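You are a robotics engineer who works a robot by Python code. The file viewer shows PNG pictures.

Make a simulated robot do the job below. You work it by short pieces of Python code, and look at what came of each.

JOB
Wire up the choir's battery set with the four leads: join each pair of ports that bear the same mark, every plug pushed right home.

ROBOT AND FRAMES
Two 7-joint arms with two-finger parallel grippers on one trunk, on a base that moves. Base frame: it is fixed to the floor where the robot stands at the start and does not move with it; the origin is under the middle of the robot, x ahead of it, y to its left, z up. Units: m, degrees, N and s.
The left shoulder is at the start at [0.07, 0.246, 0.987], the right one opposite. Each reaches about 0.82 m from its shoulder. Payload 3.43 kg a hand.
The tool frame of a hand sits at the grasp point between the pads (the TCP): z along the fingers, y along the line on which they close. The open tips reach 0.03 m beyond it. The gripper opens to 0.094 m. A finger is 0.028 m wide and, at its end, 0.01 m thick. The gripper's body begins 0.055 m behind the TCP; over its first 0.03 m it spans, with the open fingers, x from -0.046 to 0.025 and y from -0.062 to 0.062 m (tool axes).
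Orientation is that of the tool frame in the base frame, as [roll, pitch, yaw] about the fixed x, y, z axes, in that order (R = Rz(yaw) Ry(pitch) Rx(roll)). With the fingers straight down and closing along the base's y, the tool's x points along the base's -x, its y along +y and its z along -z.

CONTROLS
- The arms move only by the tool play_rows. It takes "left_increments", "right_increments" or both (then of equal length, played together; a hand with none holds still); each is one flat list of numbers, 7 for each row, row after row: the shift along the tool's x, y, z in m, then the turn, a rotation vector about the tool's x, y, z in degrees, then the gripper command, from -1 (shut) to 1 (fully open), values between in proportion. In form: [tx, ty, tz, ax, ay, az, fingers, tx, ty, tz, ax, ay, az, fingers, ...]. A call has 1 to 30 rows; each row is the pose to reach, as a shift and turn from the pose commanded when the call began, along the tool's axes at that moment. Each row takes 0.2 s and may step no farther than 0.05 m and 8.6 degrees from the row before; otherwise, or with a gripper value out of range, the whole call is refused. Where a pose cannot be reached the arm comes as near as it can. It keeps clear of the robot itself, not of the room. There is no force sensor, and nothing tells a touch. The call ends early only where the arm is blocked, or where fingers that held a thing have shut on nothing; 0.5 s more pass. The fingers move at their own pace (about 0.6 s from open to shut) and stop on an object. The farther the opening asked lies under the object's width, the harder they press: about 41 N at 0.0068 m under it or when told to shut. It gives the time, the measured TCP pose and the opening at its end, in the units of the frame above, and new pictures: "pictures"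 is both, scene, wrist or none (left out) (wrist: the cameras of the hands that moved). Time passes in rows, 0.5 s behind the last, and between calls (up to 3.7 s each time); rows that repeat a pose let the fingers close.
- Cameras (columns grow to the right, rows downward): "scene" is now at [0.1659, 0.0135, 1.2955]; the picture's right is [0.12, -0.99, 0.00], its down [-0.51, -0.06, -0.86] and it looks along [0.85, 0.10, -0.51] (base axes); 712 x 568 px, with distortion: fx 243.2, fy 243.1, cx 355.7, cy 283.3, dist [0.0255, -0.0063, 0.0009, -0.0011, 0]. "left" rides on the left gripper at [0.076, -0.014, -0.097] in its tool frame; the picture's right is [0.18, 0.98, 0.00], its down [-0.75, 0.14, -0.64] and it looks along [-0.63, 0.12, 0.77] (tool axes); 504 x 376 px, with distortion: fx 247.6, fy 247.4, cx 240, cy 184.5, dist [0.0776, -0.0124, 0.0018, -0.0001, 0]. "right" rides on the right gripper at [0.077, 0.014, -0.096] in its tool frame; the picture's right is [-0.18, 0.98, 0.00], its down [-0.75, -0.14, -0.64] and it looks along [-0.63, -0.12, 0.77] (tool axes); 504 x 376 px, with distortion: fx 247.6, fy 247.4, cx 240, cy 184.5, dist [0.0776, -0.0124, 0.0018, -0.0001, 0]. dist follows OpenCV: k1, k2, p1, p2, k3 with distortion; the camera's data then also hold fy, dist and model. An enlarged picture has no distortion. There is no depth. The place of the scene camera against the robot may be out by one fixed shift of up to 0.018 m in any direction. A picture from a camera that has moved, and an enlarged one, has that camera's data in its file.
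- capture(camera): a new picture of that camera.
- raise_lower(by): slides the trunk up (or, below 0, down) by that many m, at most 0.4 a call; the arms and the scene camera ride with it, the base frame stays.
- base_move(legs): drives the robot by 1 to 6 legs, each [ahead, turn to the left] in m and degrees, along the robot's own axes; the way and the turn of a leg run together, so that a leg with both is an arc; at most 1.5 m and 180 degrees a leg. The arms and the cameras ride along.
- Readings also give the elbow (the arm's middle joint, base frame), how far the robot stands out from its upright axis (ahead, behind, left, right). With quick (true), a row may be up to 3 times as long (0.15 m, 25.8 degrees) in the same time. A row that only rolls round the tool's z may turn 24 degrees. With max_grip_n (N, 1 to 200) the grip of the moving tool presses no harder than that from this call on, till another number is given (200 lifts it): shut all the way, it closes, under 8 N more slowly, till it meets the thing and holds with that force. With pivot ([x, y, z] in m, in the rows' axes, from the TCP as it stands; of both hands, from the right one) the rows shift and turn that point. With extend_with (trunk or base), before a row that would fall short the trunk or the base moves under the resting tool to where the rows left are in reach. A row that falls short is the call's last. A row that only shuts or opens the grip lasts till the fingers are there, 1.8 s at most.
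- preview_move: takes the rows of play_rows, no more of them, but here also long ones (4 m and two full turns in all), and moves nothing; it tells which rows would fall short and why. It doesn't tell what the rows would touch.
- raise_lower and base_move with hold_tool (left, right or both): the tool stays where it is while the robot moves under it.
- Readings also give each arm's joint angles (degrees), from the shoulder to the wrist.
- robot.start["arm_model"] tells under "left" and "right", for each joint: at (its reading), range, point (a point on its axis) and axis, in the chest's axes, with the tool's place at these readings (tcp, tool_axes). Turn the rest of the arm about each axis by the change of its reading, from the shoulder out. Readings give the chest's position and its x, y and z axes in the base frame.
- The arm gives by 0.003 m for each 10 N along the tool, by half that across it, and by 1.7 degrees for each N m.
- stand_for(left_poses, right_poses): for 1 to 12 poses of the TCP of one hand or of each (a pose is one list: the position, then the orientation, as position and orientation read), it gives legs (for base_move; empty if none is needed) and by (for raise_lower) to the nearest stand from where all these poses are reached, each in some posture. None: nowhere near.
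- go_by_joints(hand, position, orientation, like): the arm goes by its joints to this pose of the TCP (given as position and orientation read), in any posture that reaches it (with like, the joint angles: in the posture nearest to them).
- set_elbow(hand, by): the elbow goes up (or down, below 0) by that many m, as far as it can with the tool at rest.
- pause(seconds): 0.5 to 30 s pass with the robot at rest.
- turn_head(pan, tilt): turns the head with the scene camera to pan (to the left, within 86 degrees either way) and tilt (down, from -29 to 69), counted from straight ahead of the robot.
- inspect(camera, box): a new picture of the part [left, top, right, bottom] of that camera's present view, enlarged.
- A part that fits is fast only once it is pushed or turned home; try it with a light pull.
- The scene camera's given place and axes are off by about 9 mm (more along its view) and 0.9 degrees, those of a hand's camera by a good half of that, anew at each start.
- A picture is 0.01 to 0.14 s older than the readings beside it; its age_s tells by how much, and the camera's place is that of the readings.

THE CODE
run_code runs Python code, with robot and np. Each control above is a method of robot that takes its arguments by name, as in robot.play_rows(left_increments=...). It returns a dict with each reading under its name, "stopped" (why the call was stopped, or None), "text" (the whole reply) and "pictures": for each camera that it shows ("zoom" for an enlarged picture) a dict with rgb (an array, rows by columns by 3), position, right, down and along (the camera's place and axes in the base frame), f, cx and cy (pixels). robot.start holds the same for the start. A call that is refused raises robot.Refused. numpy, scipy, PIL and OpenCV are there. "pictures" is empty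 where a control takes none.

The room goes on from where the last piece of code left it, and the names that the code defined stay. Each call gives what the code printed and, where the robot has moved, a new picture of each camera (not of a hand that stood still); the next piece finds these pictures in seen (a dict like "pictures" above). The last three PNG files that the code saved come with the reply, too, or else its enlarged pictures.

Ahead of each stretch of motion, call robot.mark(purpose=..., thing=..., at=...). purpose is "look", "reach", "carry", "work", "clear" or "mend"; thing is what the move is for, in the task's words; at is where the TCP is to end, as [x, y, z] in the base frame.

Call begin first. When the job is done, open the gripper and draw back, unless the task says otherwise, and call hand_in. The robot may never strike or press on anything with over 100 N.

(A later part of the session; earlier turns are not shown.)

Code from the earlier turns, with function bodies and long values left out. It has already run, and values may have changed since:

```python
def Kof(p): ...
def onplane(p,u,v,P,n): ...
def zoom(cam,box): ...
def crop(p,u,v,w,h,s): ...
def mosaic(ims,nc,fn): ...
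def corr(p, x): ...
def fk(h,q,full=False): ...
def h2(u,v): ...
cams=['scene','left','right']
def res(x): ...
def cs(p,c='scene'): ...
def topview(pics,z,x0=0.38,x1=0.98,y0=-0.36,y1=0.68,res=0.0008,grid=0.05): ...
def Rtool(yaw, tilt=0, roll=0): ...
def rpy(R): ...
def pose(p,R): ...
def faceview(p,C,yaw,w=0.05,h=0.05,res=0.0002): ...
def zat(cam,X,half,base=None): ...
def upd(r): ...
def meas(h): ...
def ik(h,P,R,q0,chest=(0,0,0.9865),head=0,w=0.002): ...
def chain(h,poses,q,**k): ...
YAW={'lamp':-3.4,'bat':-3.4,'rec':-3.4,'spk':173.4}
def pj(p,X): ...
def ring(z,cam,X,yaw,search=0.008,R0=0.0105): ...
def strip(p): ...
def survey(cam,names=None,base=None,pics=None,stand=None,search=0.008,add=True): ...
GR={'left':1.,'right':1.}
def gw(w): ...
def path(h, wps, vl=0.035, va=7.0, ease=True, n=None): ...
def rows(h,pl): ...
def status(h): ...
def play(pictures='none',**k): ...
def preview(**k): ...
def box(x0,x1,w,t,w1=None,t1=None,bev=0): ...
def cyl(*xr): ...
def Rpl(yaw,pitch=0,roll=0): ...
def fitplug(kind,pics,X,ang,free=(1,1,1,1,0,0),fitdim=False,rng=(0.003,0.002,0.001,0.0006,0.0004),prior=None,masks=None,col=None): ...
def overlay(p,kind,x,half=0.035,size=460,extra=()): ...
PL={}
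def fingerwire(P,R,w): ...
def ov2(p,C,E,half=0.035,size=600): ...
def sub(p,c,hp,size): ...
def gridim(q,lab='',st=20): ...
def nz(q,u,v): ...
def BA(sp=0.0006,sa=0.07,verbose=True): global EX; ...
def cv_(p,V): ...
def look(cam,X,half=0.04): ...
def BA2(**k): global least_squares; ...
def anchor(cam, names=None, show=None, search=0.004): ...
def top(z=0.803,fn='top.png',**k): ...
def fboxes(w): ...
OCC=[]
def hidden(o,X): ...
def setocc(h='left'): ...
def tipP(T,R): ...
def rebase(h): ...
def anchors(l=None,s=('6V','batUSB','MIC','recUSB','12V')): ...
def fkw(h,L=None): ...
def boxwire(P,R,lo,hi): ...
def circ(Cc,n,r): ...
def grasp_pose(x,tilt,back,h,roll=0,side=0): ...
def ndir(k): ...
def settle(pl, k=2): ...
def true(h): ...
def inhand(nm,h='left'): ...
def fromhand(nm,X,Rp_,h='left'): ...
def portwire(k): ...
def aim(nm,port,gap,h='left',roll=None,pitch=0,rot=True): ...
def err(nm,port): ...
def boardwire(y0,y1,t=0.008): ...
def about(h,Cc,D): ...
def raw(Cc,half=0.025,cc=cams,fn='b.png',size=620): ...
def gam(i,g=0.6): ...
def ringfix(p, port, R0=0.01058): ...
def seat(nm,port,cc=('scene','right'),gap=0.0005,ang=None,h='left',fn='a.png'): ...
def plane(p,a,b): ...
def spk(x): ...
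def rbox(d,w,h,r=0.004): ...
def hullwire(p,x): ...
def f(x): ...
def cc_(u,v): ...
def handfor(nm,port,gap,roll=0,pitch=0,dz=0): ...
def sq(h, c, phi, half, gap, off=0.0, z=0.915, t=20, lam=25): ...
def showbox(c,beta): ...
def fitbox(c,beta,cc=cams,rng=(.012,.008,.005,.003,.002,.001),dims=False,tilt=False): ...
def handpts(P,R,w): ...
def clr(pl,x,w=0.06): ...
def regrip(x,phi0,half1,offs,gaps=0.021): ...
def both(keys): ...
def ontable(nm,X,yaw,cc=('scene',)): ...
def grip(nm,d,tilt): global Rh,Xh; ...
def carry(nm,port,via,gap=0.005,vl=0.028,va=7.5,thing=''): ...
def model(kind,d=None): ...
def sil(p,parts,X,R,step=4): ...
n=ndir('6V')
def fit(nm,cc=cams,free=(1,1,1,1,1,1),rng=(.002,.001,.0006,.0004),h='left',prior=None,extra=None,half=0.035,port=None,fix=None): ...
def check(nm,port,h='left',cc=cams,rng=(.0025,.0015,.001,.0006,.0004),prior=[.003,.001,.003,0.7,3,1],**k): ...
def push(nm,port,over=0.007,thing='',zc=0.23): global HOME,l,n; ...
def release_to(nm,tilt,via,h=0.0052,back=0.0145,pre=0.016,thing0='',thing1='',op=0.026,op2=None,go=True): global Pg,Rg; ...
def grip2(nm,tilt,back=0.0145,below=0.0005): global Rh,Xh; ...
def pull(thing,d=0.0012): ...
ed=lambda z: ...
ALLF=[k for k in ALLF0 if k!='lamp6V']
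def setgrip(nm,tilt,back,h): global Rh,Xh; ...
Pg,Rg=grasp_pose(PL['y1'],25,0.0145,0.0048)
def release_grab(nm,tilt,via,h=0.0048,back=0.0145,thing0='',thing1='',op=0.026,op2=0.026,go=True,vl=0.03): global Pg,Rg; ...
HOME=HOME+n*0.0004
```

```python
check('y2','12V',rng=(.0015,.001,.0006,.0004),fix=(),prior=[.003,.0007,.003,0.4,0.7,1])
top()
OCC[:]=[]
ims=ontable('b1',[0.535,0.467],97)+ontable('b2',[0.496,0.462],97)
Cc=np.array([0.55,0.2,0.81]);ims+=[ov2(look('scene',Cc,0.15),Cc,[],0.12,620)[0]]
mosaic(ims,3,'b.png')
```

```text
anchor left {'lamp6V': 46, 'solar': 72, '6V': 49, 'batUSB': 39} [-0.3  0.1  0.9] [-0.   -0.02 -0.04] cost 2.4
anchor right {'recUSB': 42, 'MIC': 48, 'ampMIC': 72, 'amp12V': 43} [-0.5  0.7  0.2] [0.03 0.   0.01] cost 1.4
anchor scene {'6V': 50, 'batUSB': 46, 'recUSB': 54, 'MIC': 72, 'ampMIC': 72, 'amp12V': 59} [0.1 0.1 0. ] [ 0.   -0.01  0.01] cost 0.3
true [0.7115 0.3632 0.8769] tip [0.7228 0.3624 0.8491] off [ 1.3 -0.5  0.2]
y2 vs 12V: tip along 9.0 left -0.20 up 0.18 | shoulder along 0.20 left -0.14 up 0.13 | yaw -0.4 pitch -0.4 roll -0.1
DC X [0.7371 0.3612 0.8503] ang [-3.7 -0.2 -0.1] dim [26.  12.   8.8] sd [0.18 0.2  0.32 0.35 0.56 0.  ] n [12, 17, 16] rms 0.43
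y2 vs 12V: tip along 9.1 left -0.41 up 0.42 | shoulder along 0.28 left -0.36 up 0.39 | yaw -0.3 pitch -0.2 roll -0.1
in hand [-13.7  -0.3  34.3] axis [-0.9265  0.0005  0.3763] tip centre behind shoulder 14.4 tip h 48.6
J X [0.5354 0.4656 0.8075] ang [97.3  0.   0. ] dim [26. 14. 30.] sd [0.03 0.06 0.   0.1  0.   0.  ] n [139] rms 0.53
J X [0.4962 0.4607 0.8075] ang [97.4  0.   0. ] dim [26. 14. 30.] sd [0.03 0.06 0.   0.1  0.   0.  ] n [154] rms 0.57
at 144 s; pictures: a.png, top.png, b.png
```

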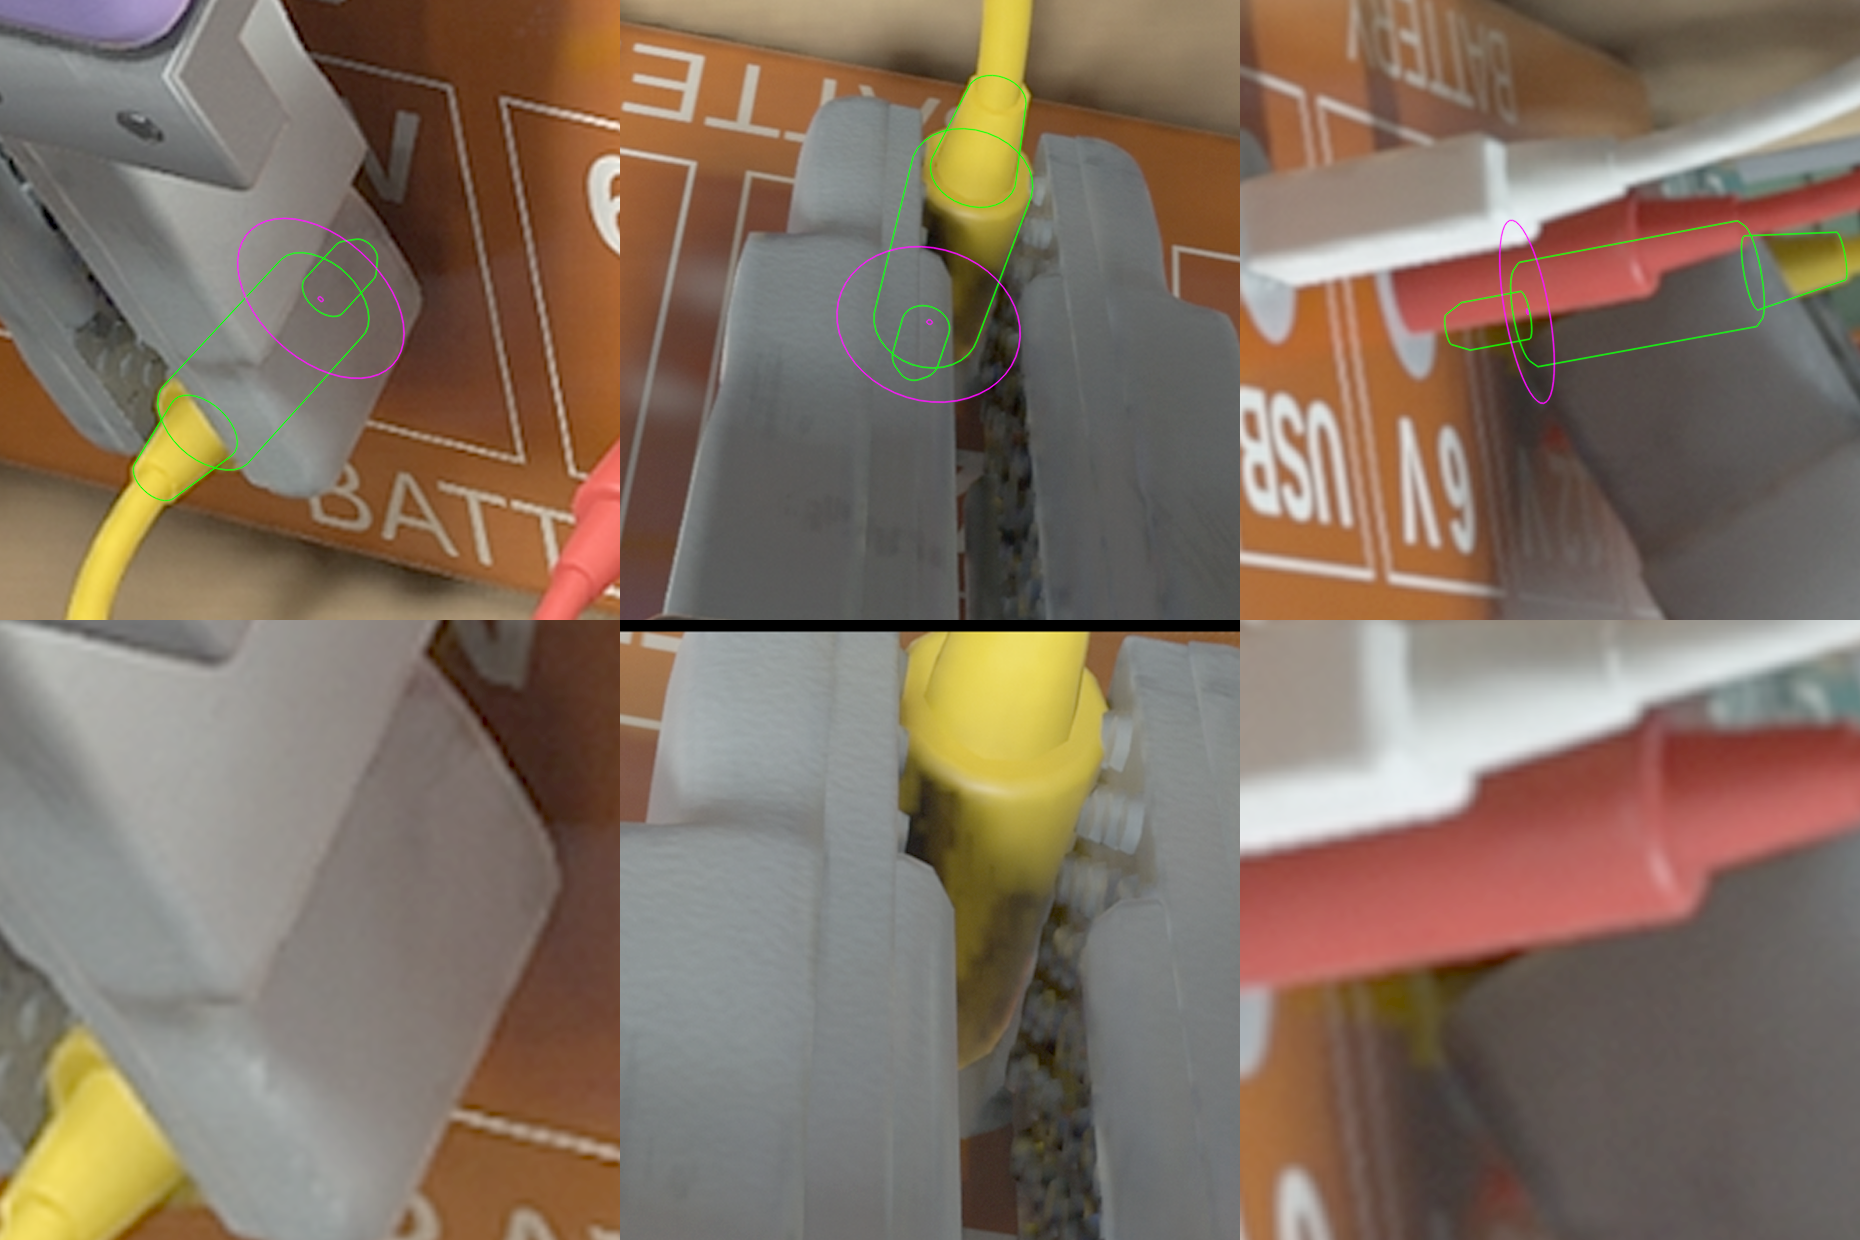

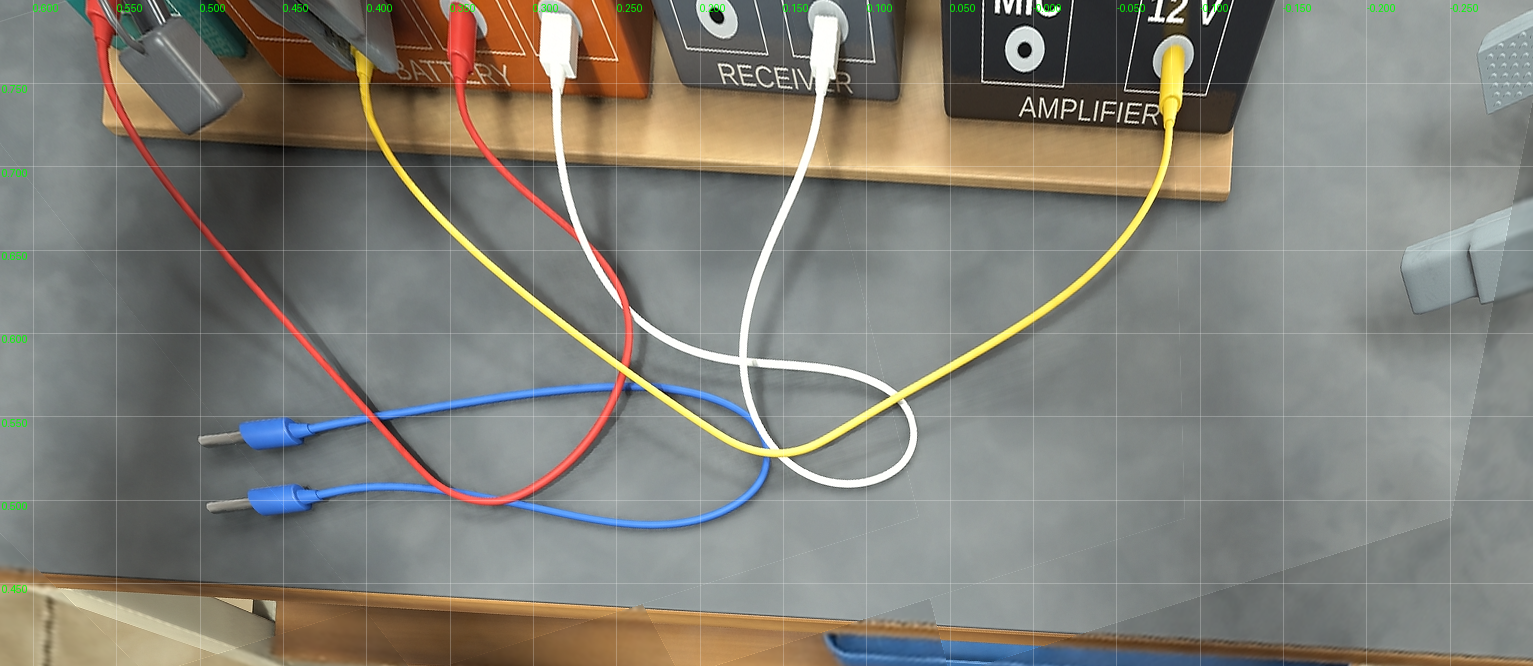

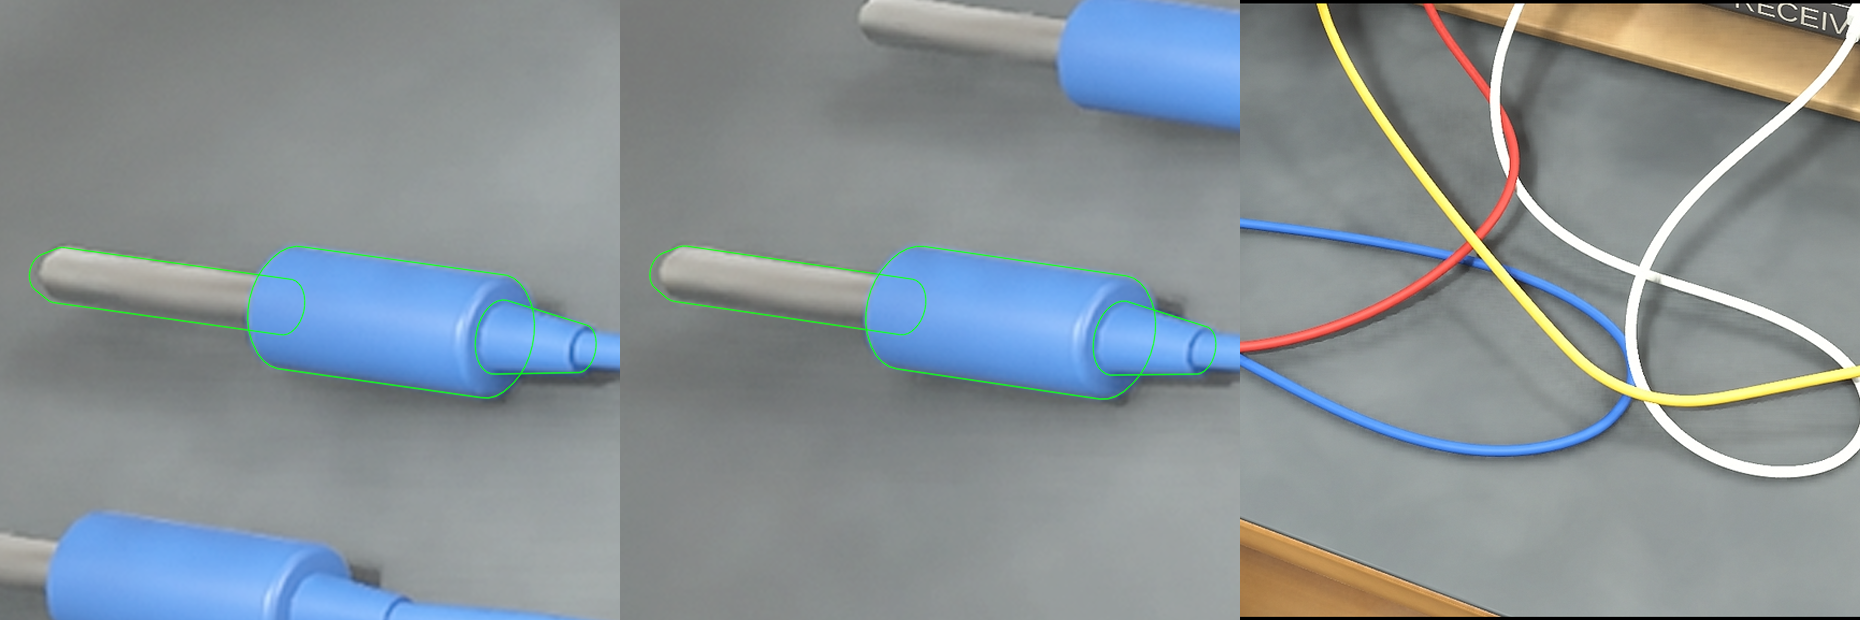

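```python
release_grab('b1',25,[([0.62,0.40,0.915],40)],h=0.0052,op2=0.028,go=False)
def longprev(wps):
    pl=[(np.array(p,float),R,GR['left']) for p,R in wps]
    print(robot.preview_move(left_increments=rows('left',pl))['text'])
VIA=[([0.49,0.43,0.885],92),([0.445,0.37,0.96],72),([0.47,0.20,1.02],30)]
longprev([([0.62,0.40,0.915],Rtool(40,25)),(Pg+[0,0,0.04],Rg),(Pg,Rg),(Pg+[0,0,0.025],Rg)]+[(p,Rtool(y,25)) for p,y in VIA]+[([0.57,0.06,0.97],Rtool(0,25)),([0.65,0.013,0.877],Rtool(-3.5,25))])
```

```text
22 every row is in reach
left hand would fall short: row 6, 7, 8, 9 (row 6: the arm would meet the robot's body; short by 0.089 m and 17.0 degrees; another posture of the arm reaches the last pose; with extend_with the robot looks for a place from which the rows are in reach)
at 144 s; pictures: scene
```

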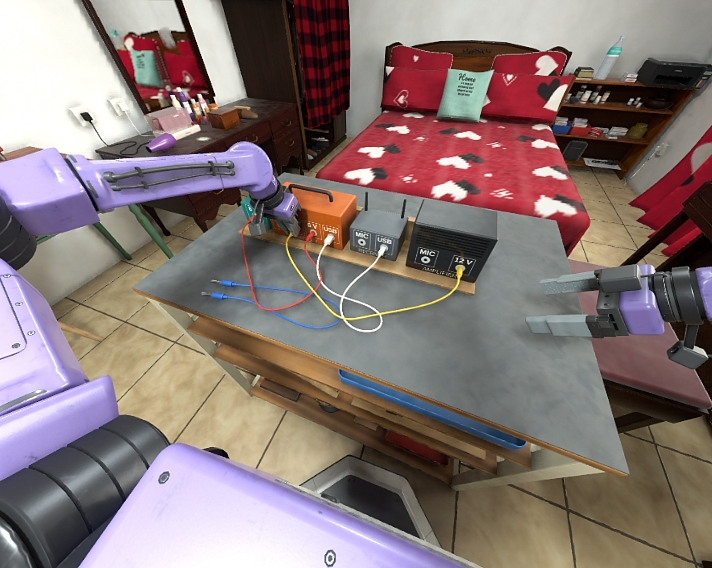

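```python
pre=[([0.62,0.40,0.915],Rtool(40,25)),(Pg+[0,0,0.04],Rg),(Pg,Rg),(Pg+[0,0,0.025],Rg)]
post=[([0.58,0.06,0.96],Rtool(0,22)),([0.65,0.013,0.877],Rtool(-3.5,25))]
V={
'a':[([0.50,0.43,0.885],80,15),([0.465,0.37,0.95],45,5),([0.48,0.20,1.0],10,5)],
'b':[([0.50,0.44,0.885],70,25),([0.475,0.38,0.95],25,20),([0.49,0.20,1.0],0,15)],
'c':[([0.50,0.44,0.885],85,10),([0.46,0.37,0.93],65,0),([0.48,0.20,0.98],25,0)],
'd':[([0.51,0.44,0.885],70,20),([0.485,0.38,0.94],30,10),([0.50,0.20,0.98],0,10)],
'e':[([0.49,0.44,0.885],75,15),([0.45,0.38,0.95],35,0),([0.47,0.20,1.01],0,0)],
}
for k,v in V.items():
    print(k,end=' ');longprev(pre+[(p,Rtool(y,t)) for p,y,t in v]+post)
```

```text
a every row is in reach
b every row is in reach
c every row is in reach
d every row is in reach
e every row is in reach
at 144 s; pictures: scene
```

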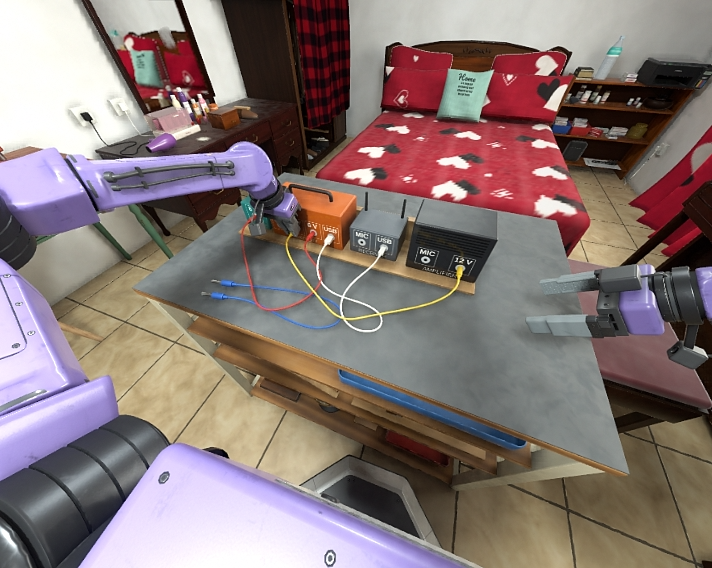

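```python
ok=release_grab('b1',25,[([0.62,0.40,0.915],40)],h=0.0052,op2=0.028,thing0='yellow plug in the battery 12V port',thing1='first plug of the blue lead')
print(ok)
if ok:
    Pi,Ri=handfor('b1','ampMIC',0.006)
    robot.mark(purpose='carry',thing='blue plug to the amplifier MIC port, round the red loop',at=Pi.tolist())
    v=[([0.495,0.44,0.885],72,22),([0.47,0.38,0.95],28,15),([0.49,0.19,1.0],0,12)]
    pl=path('left',[(Pg+[-0.003,0,0.02],Rg)]+[(np.array(p),Rtool(y,t)) for p,y,t in v],vl=0.03,va=7.5)
    t=robot.preview_move(left_increments=rows('left',pl))['text'];print(len(pl),t)
    if t.startswith('every row'): r=play(left=pl)
```

```text
22 every row is in reach
left at [0.7108 0.3642 0.8758] off mm [ 0.6  0.4 -0.8] deg [-0.01 -0.2   0.1 ] w 0.0264 q [140.1, 55.2, 34.5, 94.0, -54.5, -67.3, 41.2] elb [0.3237, 0.4742, 1.1089] chest [0.1196, 0.0, 0.9844] t 144.4
["left joints allow a turn about the tool's z of: [220.0, -210.0]"]
left at [0.5394 0.4375 0.8329] off mm [ 0.5 -1.1  0. ] deg [ 0.01 -0.09  0.01] w 0.0123 q [164.0, 50.4, 2.9, 117.3, -54.5, -90.5, 158.5] elb [0.2664, 0.468, 1.1581] chest [0.1179, -0.0003, 0.9869] t 149.2
["left joints allow a turn about the tool's z of: [350.0, -80.0]"]
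True
18 every row is in reach
left at [0.4893 0.1895 1.0011] off mm [-0.7 -0.5  1.1] deg [-0.1   0.   -0.12] w 0.0123 q [145.5, 59.4, 71.2, 127.2, -24.2, -113.5, 102.3] elb [0.2969, 0.4777, 1.1213] chest [0.1179, 0.0001, 0.987] t 153.4
["left joints allow a turn about the tool's z of: [320.0, -80.0]"]
at 153 s; pictures: scene, left
```

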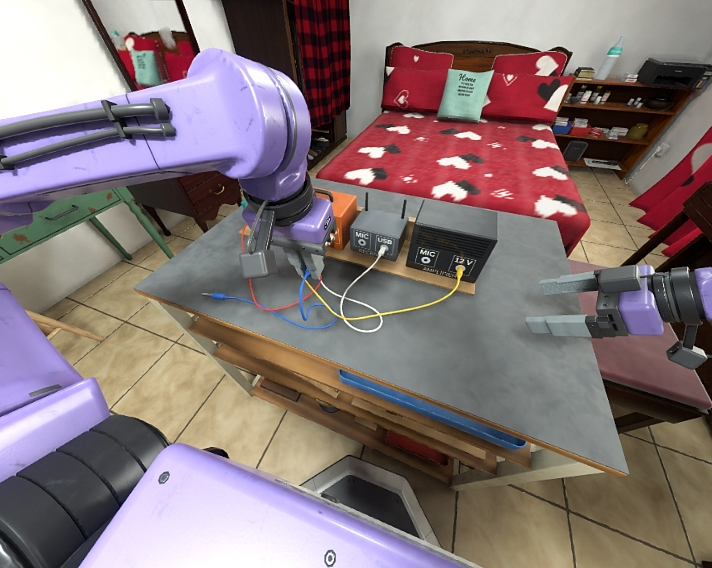

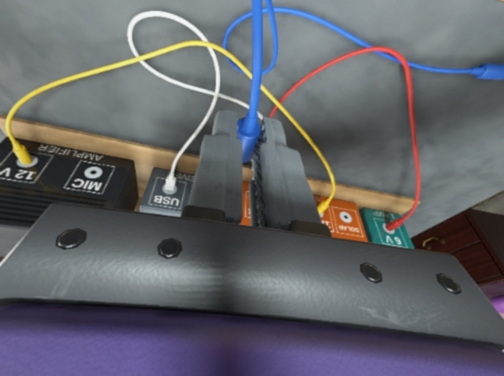

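```python
anchors(s=ALLF)
Cc=np.array([0.52,0.21,0.86])
mosaic([ov2(look(c,Cc,0.17),Cc,[],0.15,620)[0] for c in cams],3,'a.png')
```

```text
anchor left {'lamp6V': 48, 'solar': 72, 'recUSB': 57, 'ampMIC': 72, 'amp12V': 51} [-1.4  0.4  0.8] [0.06 0.01 0.02] cost 4.0
anchor right {'recUSB': 42, 'MIC': 51, 'ampMIC': 72, 'amp12V': 42} [-0.9  0.8 -0.3] [0.01 0.02 0.01] cost 2.6
anchor scene {'recUSB': 53, 'MIC': 72, 'ampMIC': 72, 'amp12V': 58} [ 0.4  0.  -0.2] [ 0.01 -0.01 -0.02] cost 0.7
true [0.4887 0.1896 1.0008] tip [0.495  0.1895 0.9714] off [-1.3 -0.4  0.8]
at 153 s; pictures: a.png
```

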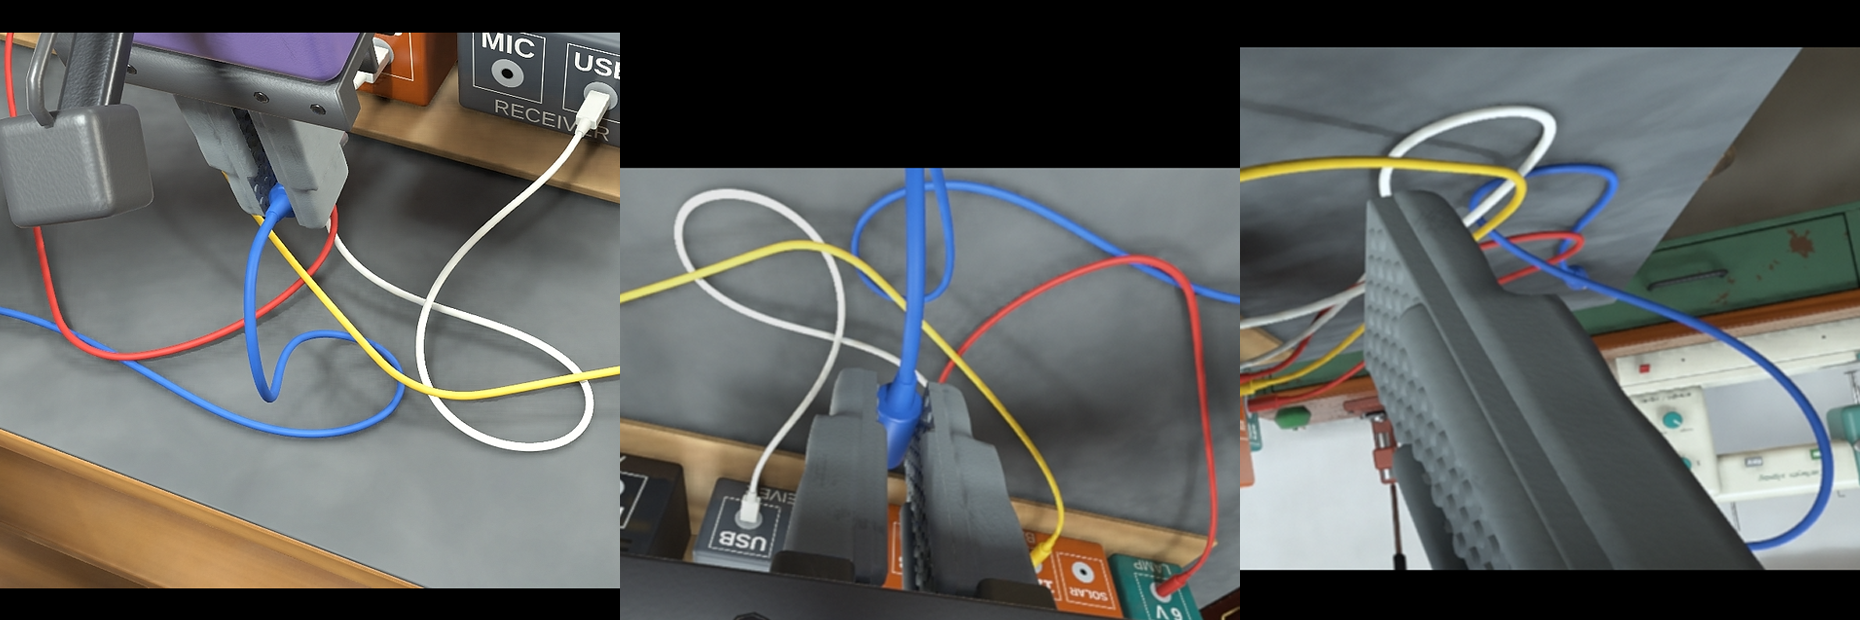

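```python
n=ndir('ampMIC')
pl=settle(path('left',[(np.array([0.495,0.08,1.0]),Rtool(-3,12)),(np.array([0.54,0.02,0.965]),Rtool(-3.5,18)),(Pi-n*0.03+[0,0,0.012],Ri),(Pi,Ri)],vl=0.028,va=7.5))
t=robot.preview_move(left_increments=rows('left',pl))['text'];print(len(pl),t)
if t.startswith('every row'):
    robot.mark(purpose='carry',thing='blue plug to the amplifier MIC port',at=Pi.tolist())
    r=play(left=pl)
```

```text
16 every row is in reach
left at [0.6533 0.0143 0.8758] off mm [0.6 1.6 0.4] deg [ 0.18 -0.01 -0.02] w 0.0123 q [117.3, 21.1, 70.6, 99.4, -66.6, -83.2, 98.8] elb [0.4444, 0.3255, 1.1042] chest [0.1182, -0.0002, 0.9866] t 156.9
["left joints allow a turn about the tool's z of: [280.0, -120.0]"]
at 157 s; pictures: scene, left
```

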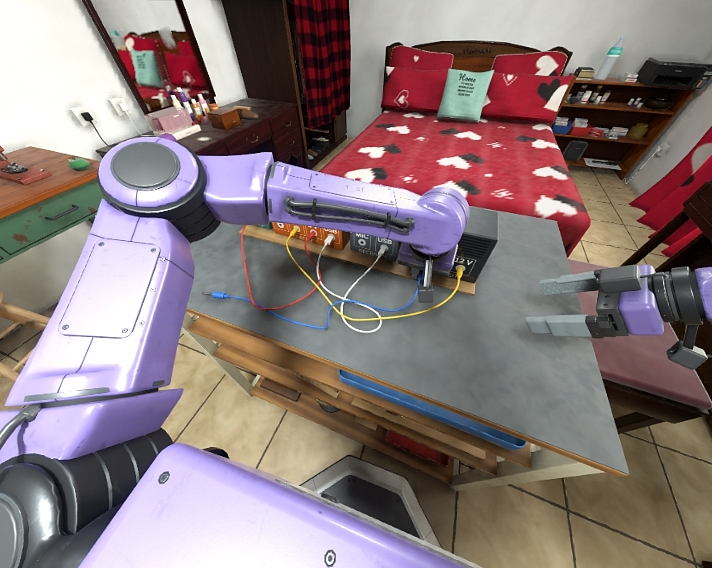

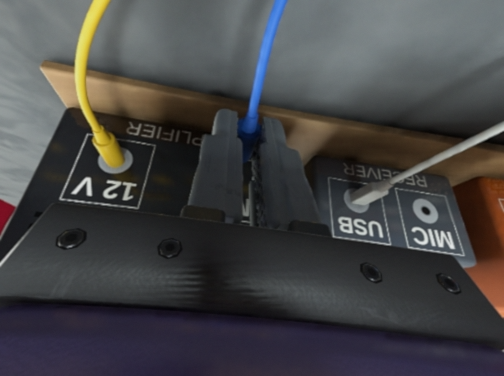

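```python
check('b1','ampMIC',rng=(.0025,.0015,.001,.0006,.0004),fix=(),prior=[.003,.0007,.003,0.6,2.0,1])
```

```text
anchor left {'recUSB': 44, 'MIC': 72, 'amp12V': 50} [-0.8  0.9  0.4] [ 0.05 -0.    0.04] cost 2.2
anchor right {'recUSB': 42, 'ampMIC': 72, 'amp12V': 43} [-0.8  0.8 -0.2] [-0.    0.02  0.04] cost 2.3
anchor scene {'solar': 51, '12V': 51, '6V': 50, 'batUSB': 42, 'recUSB': 54, 'MIC': 72, 'amp12V': 59} [ 0.3  0.1 -0.1] [-0.01 -0.01  0.01] cost 0.7
true [0.6525 0.0142 0.876 ] tip [0.6651 0.0135 0.8488] off [-0.3  1.5  0.6]
b1 vs ampMIC: tip along -6.4 left 1.53 up 0.58 | shoulder along -36.39 left 1.55 up 0.60 | yaw -0.0 pitch 0.0 roll 0.2
J X [0.6807 0.0126 0.8507] ang [-3.5  0.2  0.2] dim [26. 14. 30.] sd [0.07 0.12 0.04 0.23 0.09 0.  ] n [13, 20, 94] rms 0.47
b1 vs ampMIC: tip along -5.3 left 1.61 up 0.60 | shoulder along -35.28 left 1.61 up 0.68 | yaw 0.0 pitch 0.2 roll 0.2
in hand [-14.9   0.1  34.9] axis [-0.9053  0.0008  0.4247] tip centre behind shoulder 15.6 tip h 48.3
at 157 s; pictures: a.png
```

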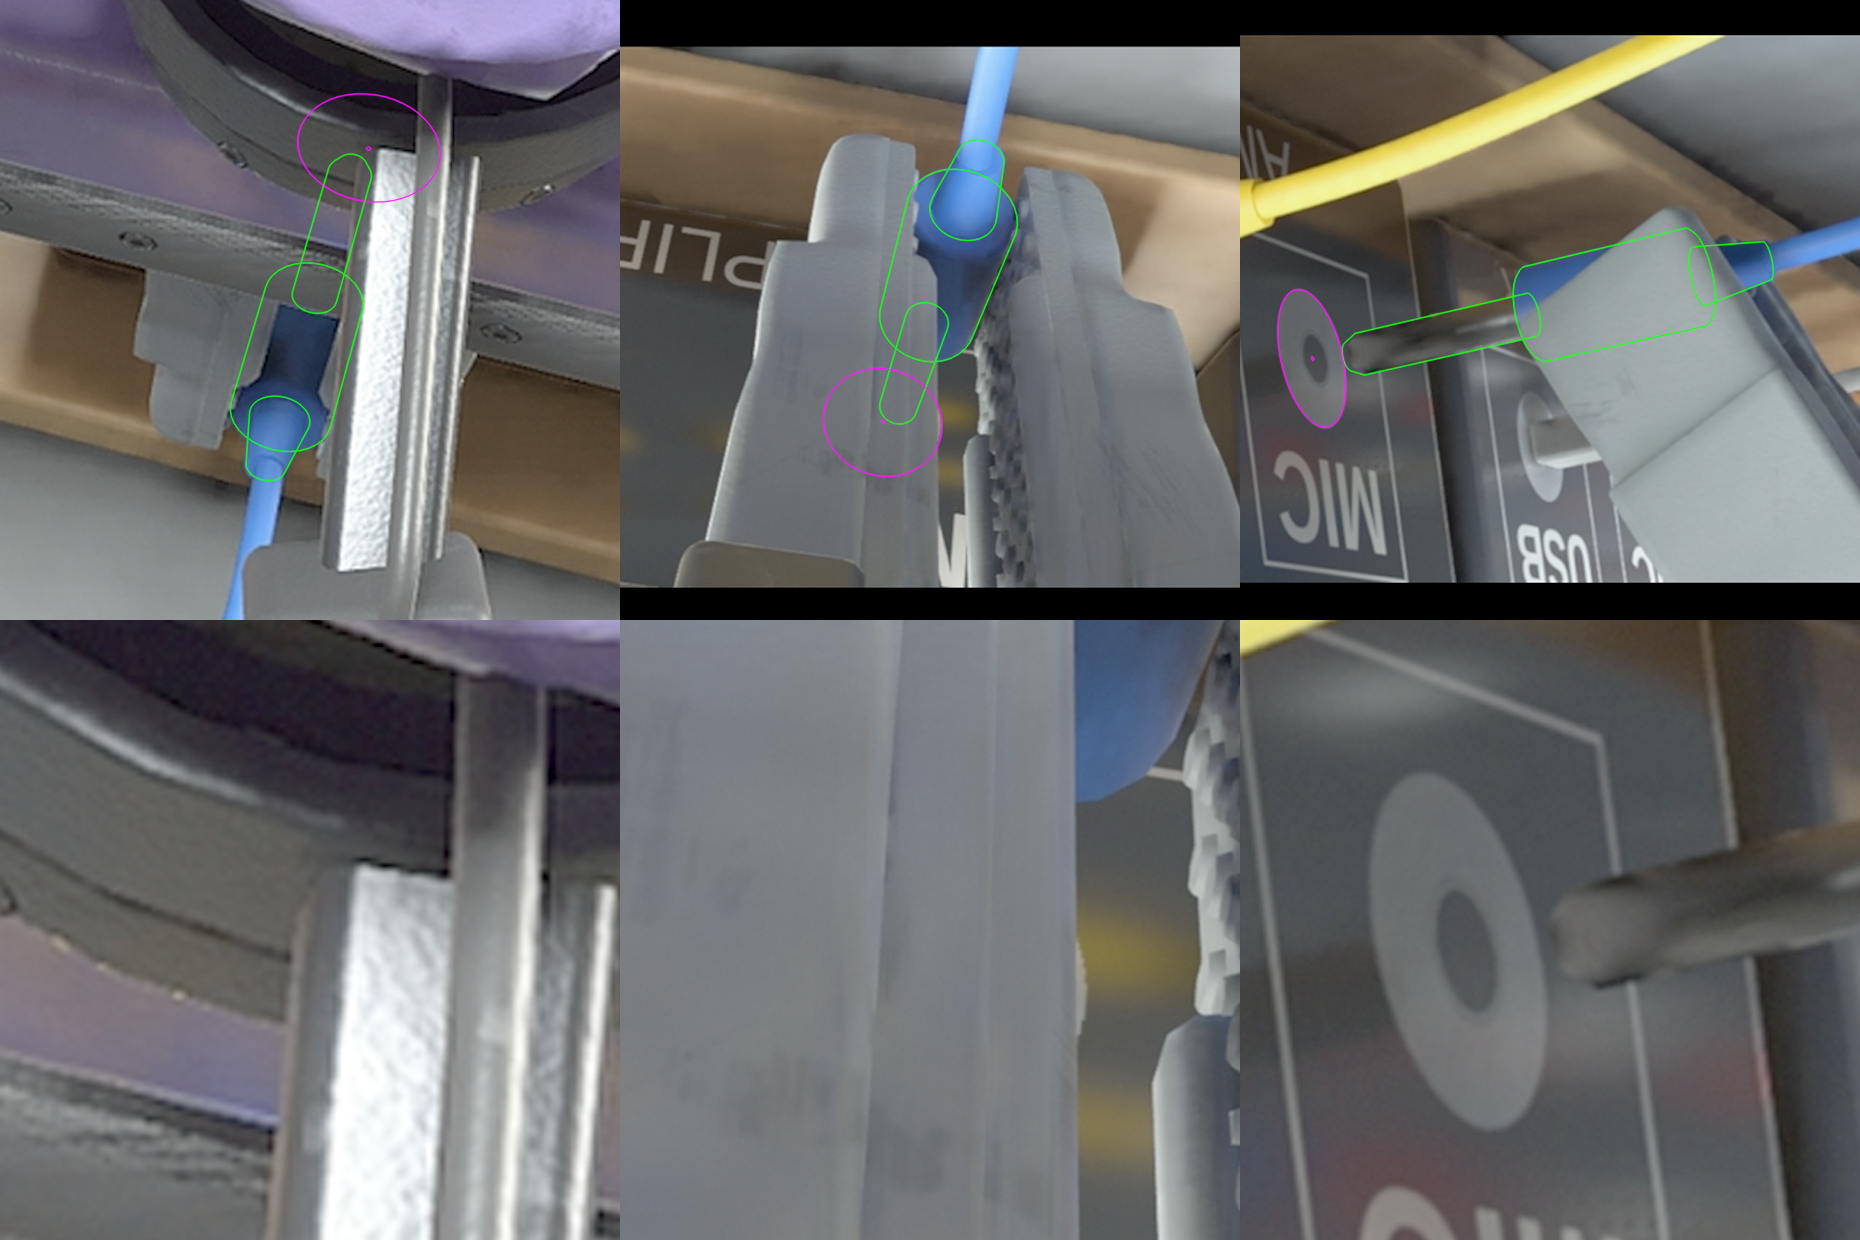

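```python
Xh,Rh=inhand('b1')
r=push('b1','ampMIC',over=0.0072,thing='blue plug into the amplifier MIC port')
```

```text
in hand [-14.9   0.1  34.9] axis [-0.9053  0.0008  0.4247] tip centre behind shoulder 15.6 tip h 48.3
left at [0.6887 0.0091 0.8761] off mm [-6.3  0.6  3.1] deg [0.2  0.25 0.09] w 0.0123 q [114.2, 17.6, 71.1, 89.6, -66.2, -82.8, 92.9] elb [0.4534, 0.3048, 1.0914] chest [0.116, -0.0001, 0.9854] t 159.9
["left joints allow a turn about the tool's z of: [270.0, -120.0]"]
at 160 s; pictures: scene, left
```

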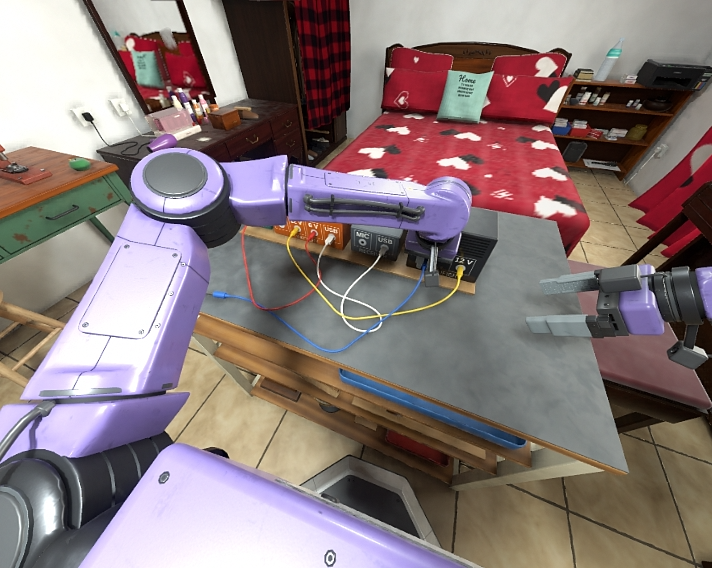

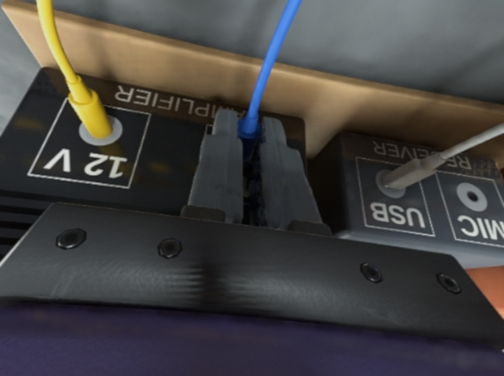

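```python
check('b1','ampMIC',rng=(.0015,.001,.0006,.0004),fix=('right',),prior=[.003,.0007,.003,0.5,1.0,1])
```

```text
anchor left {'recUSB': 43, 'MIC': 72, 'amp12V': 51} [0.2 0.3 0.5] [ 0.03 -0.02 -0.  ] cost 0.6
anchor right {'amp12V': 43} [-0.4  0.1 -0.6] [-0.03  0.03  0.02] cost 0.8
anchor scene {'12V': 51, '6V': 49, 'batUSB': 44, 'recUSB': 50, 'MIC': 72, 'amp12V': 58} [ 0.4  0.1 -0.2] [-0.   -0.01 -0.  ] cost 1.0
true [0.6877 0.0101 0.8756] tip [0.7003 0.0094 0.8484] off [-7.3  1.6  2.6]
b1 vs ampMIC: tip along 30.1 left -0.14 up 0.12 | shoulder along 0.10 left -0.24 up 0.25 | yaw 0.2 pitch 0.2 roll 0.2
ringfix [ 0.23 -0.16] 30
J X [0.7162 0.0086 0.8502] ang [-3.2 -0.1  0.2] dim [26. 14. 30.] sd [0.18 0.18 0.38 0.33 0.68 0.  ] n [12, 14, 13] rms 0.31
b1 vs ampMIC: tip along 30.4 left -0.05 up 0.23 | shoulder along 0.38 left -0.21 up 0.18 | yaw 0.3 pitch -0.1 roll 0.2
in hand [-15.2   0.1  35.1] axis [-0.9079  0.0029  0.4191] tip centre behind shoulder 15.9 tip h 47.9
at 160 s; pictures: a.png
```

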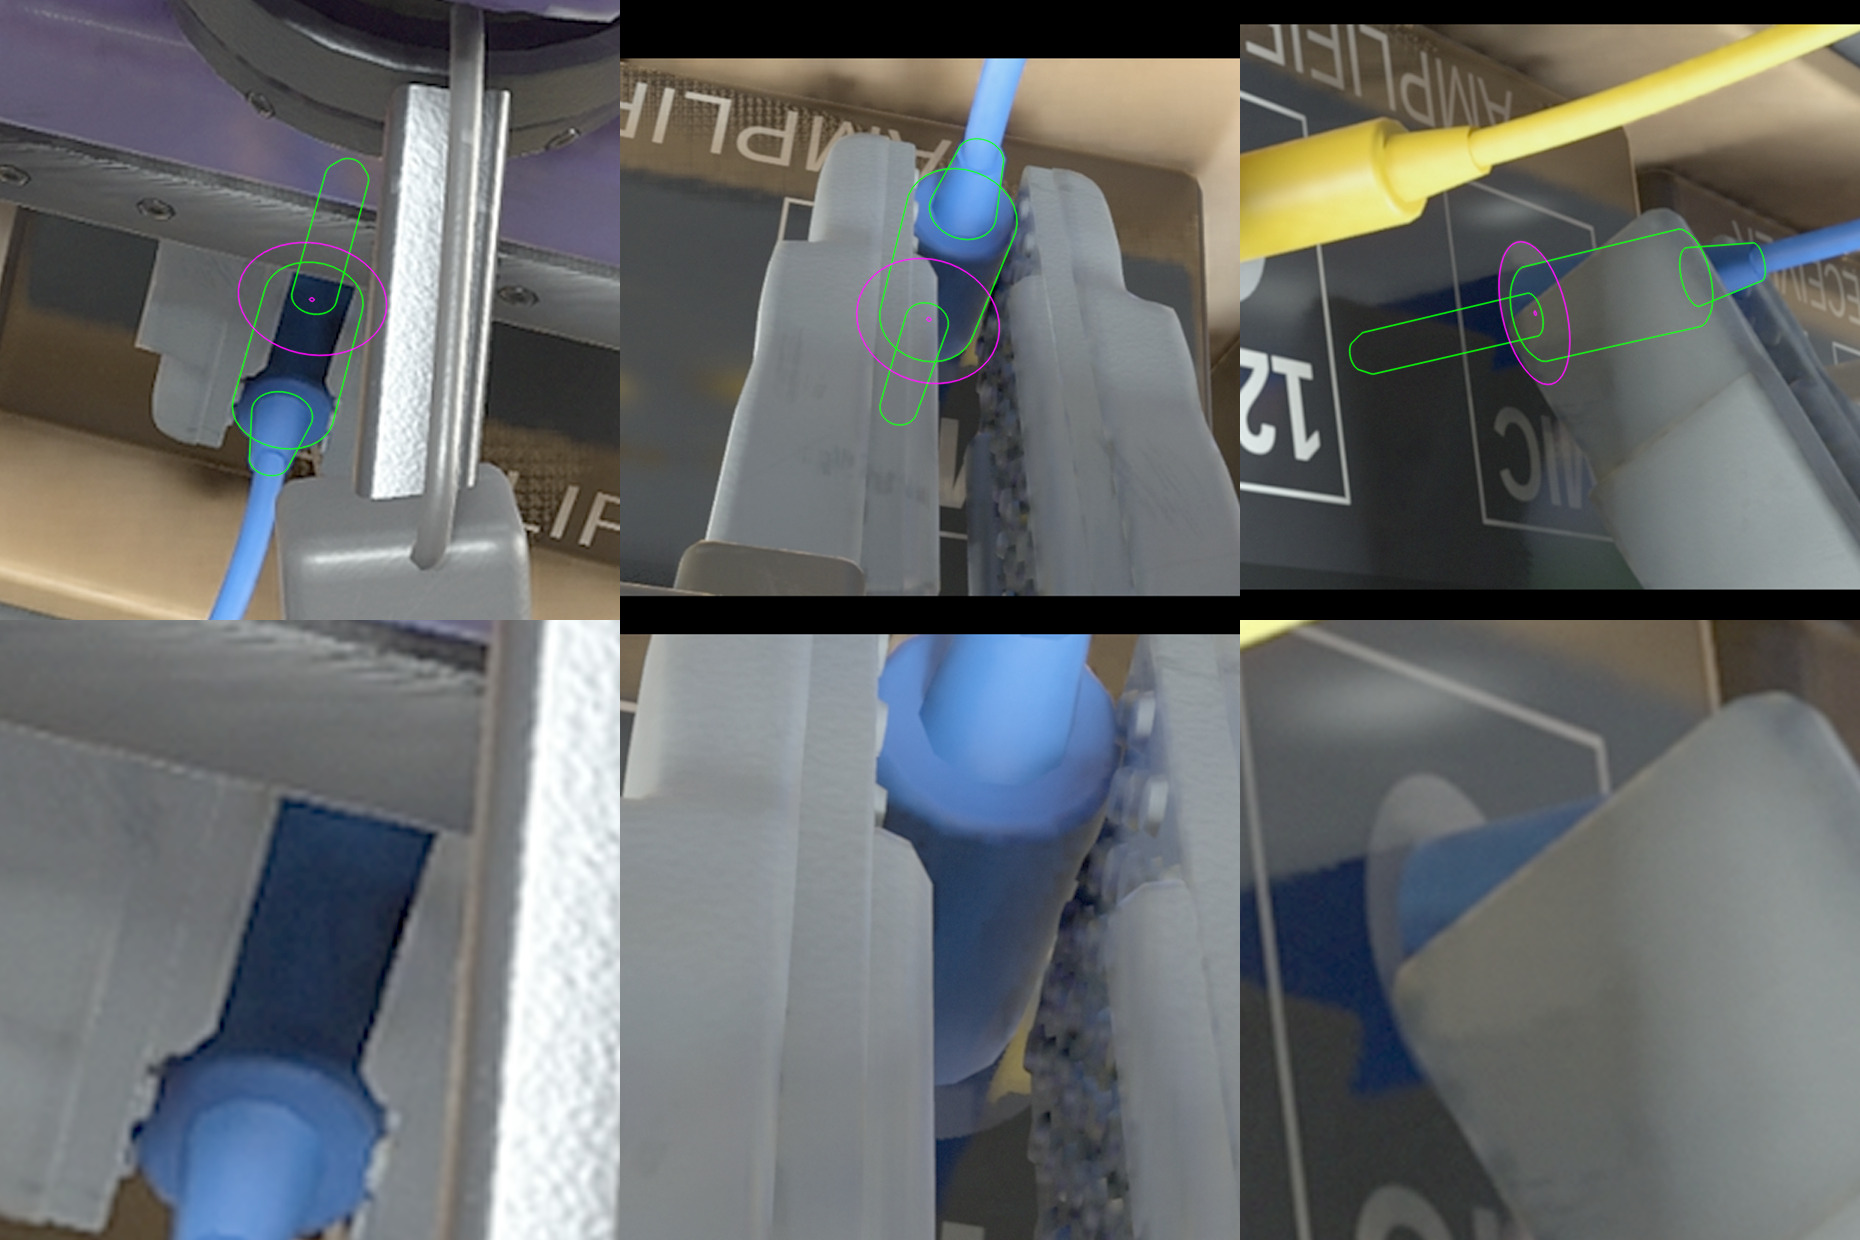

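```python
HOME=HOME+n*0.0002
r=pull('blue plug in the amplifier MIC port',0.0014)
```

```text
left at [0.6883 0.0093 0.8756] off mm [1.7 0.3 1. ] deg [-0.03 -0.44  0.21] w 0.0123 q [114.9, 18.3, 70.7, 91.2, -67.3, -82.0, 93.9] elb [0.4501, 0.3068, 1.0946] chest [0.1195, 0.0, 0.9859] t 160.9
["left joints allow a turn about the tool's z of: [270.0, -120.0]"]
at 161 s; pictures: scene
```

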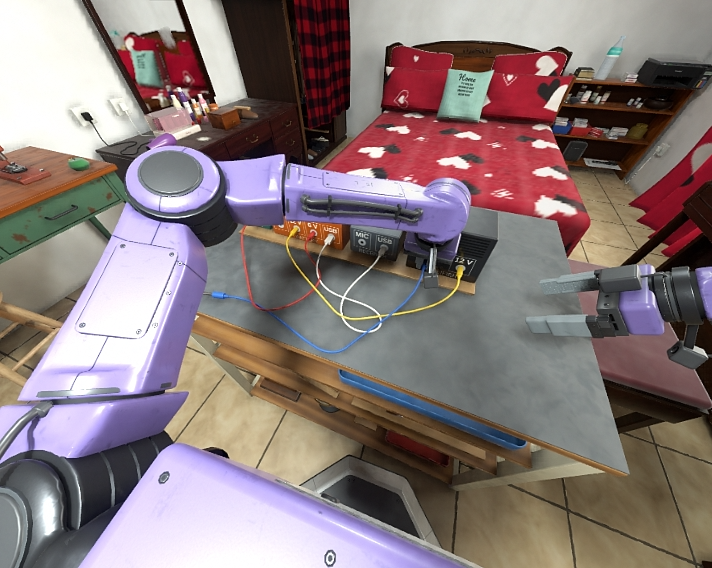

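```python
check('b1','ampMIC',rng=(.0015,.001,.0006,.0004),fix=('right',),prior=[.003,.0007,.003,0.5,1.0,1])
top()
OCC[:]=[]
ims=ontable('b2',[0.497,0.462],90)
mosaic(ims,1,'b.png')
```

```text
anchor left {'recUSB': 45, 'MIC': 72, 'amp12V': 50} [-1.2  0.5  0.2] [0.07 0.01 0.01] cost 2.5
anchor right {'amp12V': 43} [-0.7  0.9  1.2] [ 0.06 -0.03  0.06] cost 4.2
anchor scene {'12V': 51, '6V': 50, 'batUSB': 45, 'recUSB': 50, 'MIC': 72, 'amp12V': 59} [ 0.2  0.2 -0.1] [-0.   -0.01  0.02] cost 0.5
true [0.6874 0.0103 0.8752] tip [0.7003 0.0095 0.8482] off [0.8 1.3 0.6]
b1 vs ampMIC: tip along 30.1 left -0.03 up 0.41 | shoulder along 0.07 left -0.12 up 0.20 | yaw 0.2 pitch -0.4 roll -0.1
ringfix [0.11 0.07] 29
J X [0.7161 0.0087 0.8501] ang [-3.1 -0.9 -0.1] dim [26. 14. 30.] sd [0.16 0.16 0.33 0.31 0.61 0.  ] n [16, 16, 14] rms 0.43
b1 vs ampMIC: tip along 30.3 left 0.16 up 0.60 | shoulder along 0.35 left -0.06 up 0.13 | yaw 0.4 pitch -0.9 roll -0.1
in hand [-15.2   0.1  35.1] axis [-0.909   0.0049  0.4168] tip centre behind shoulder 15.9 tip h 47.7
J X [0.4972 0.4611 0.8075] ang [99.  0.  0.] dim [26. 14. 30.] sd [0.04 0.06 0.   0.14 0.   0.  ] n [143] rms 0.68
at 161 s; pictures: a.png, top.png, b.png
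```

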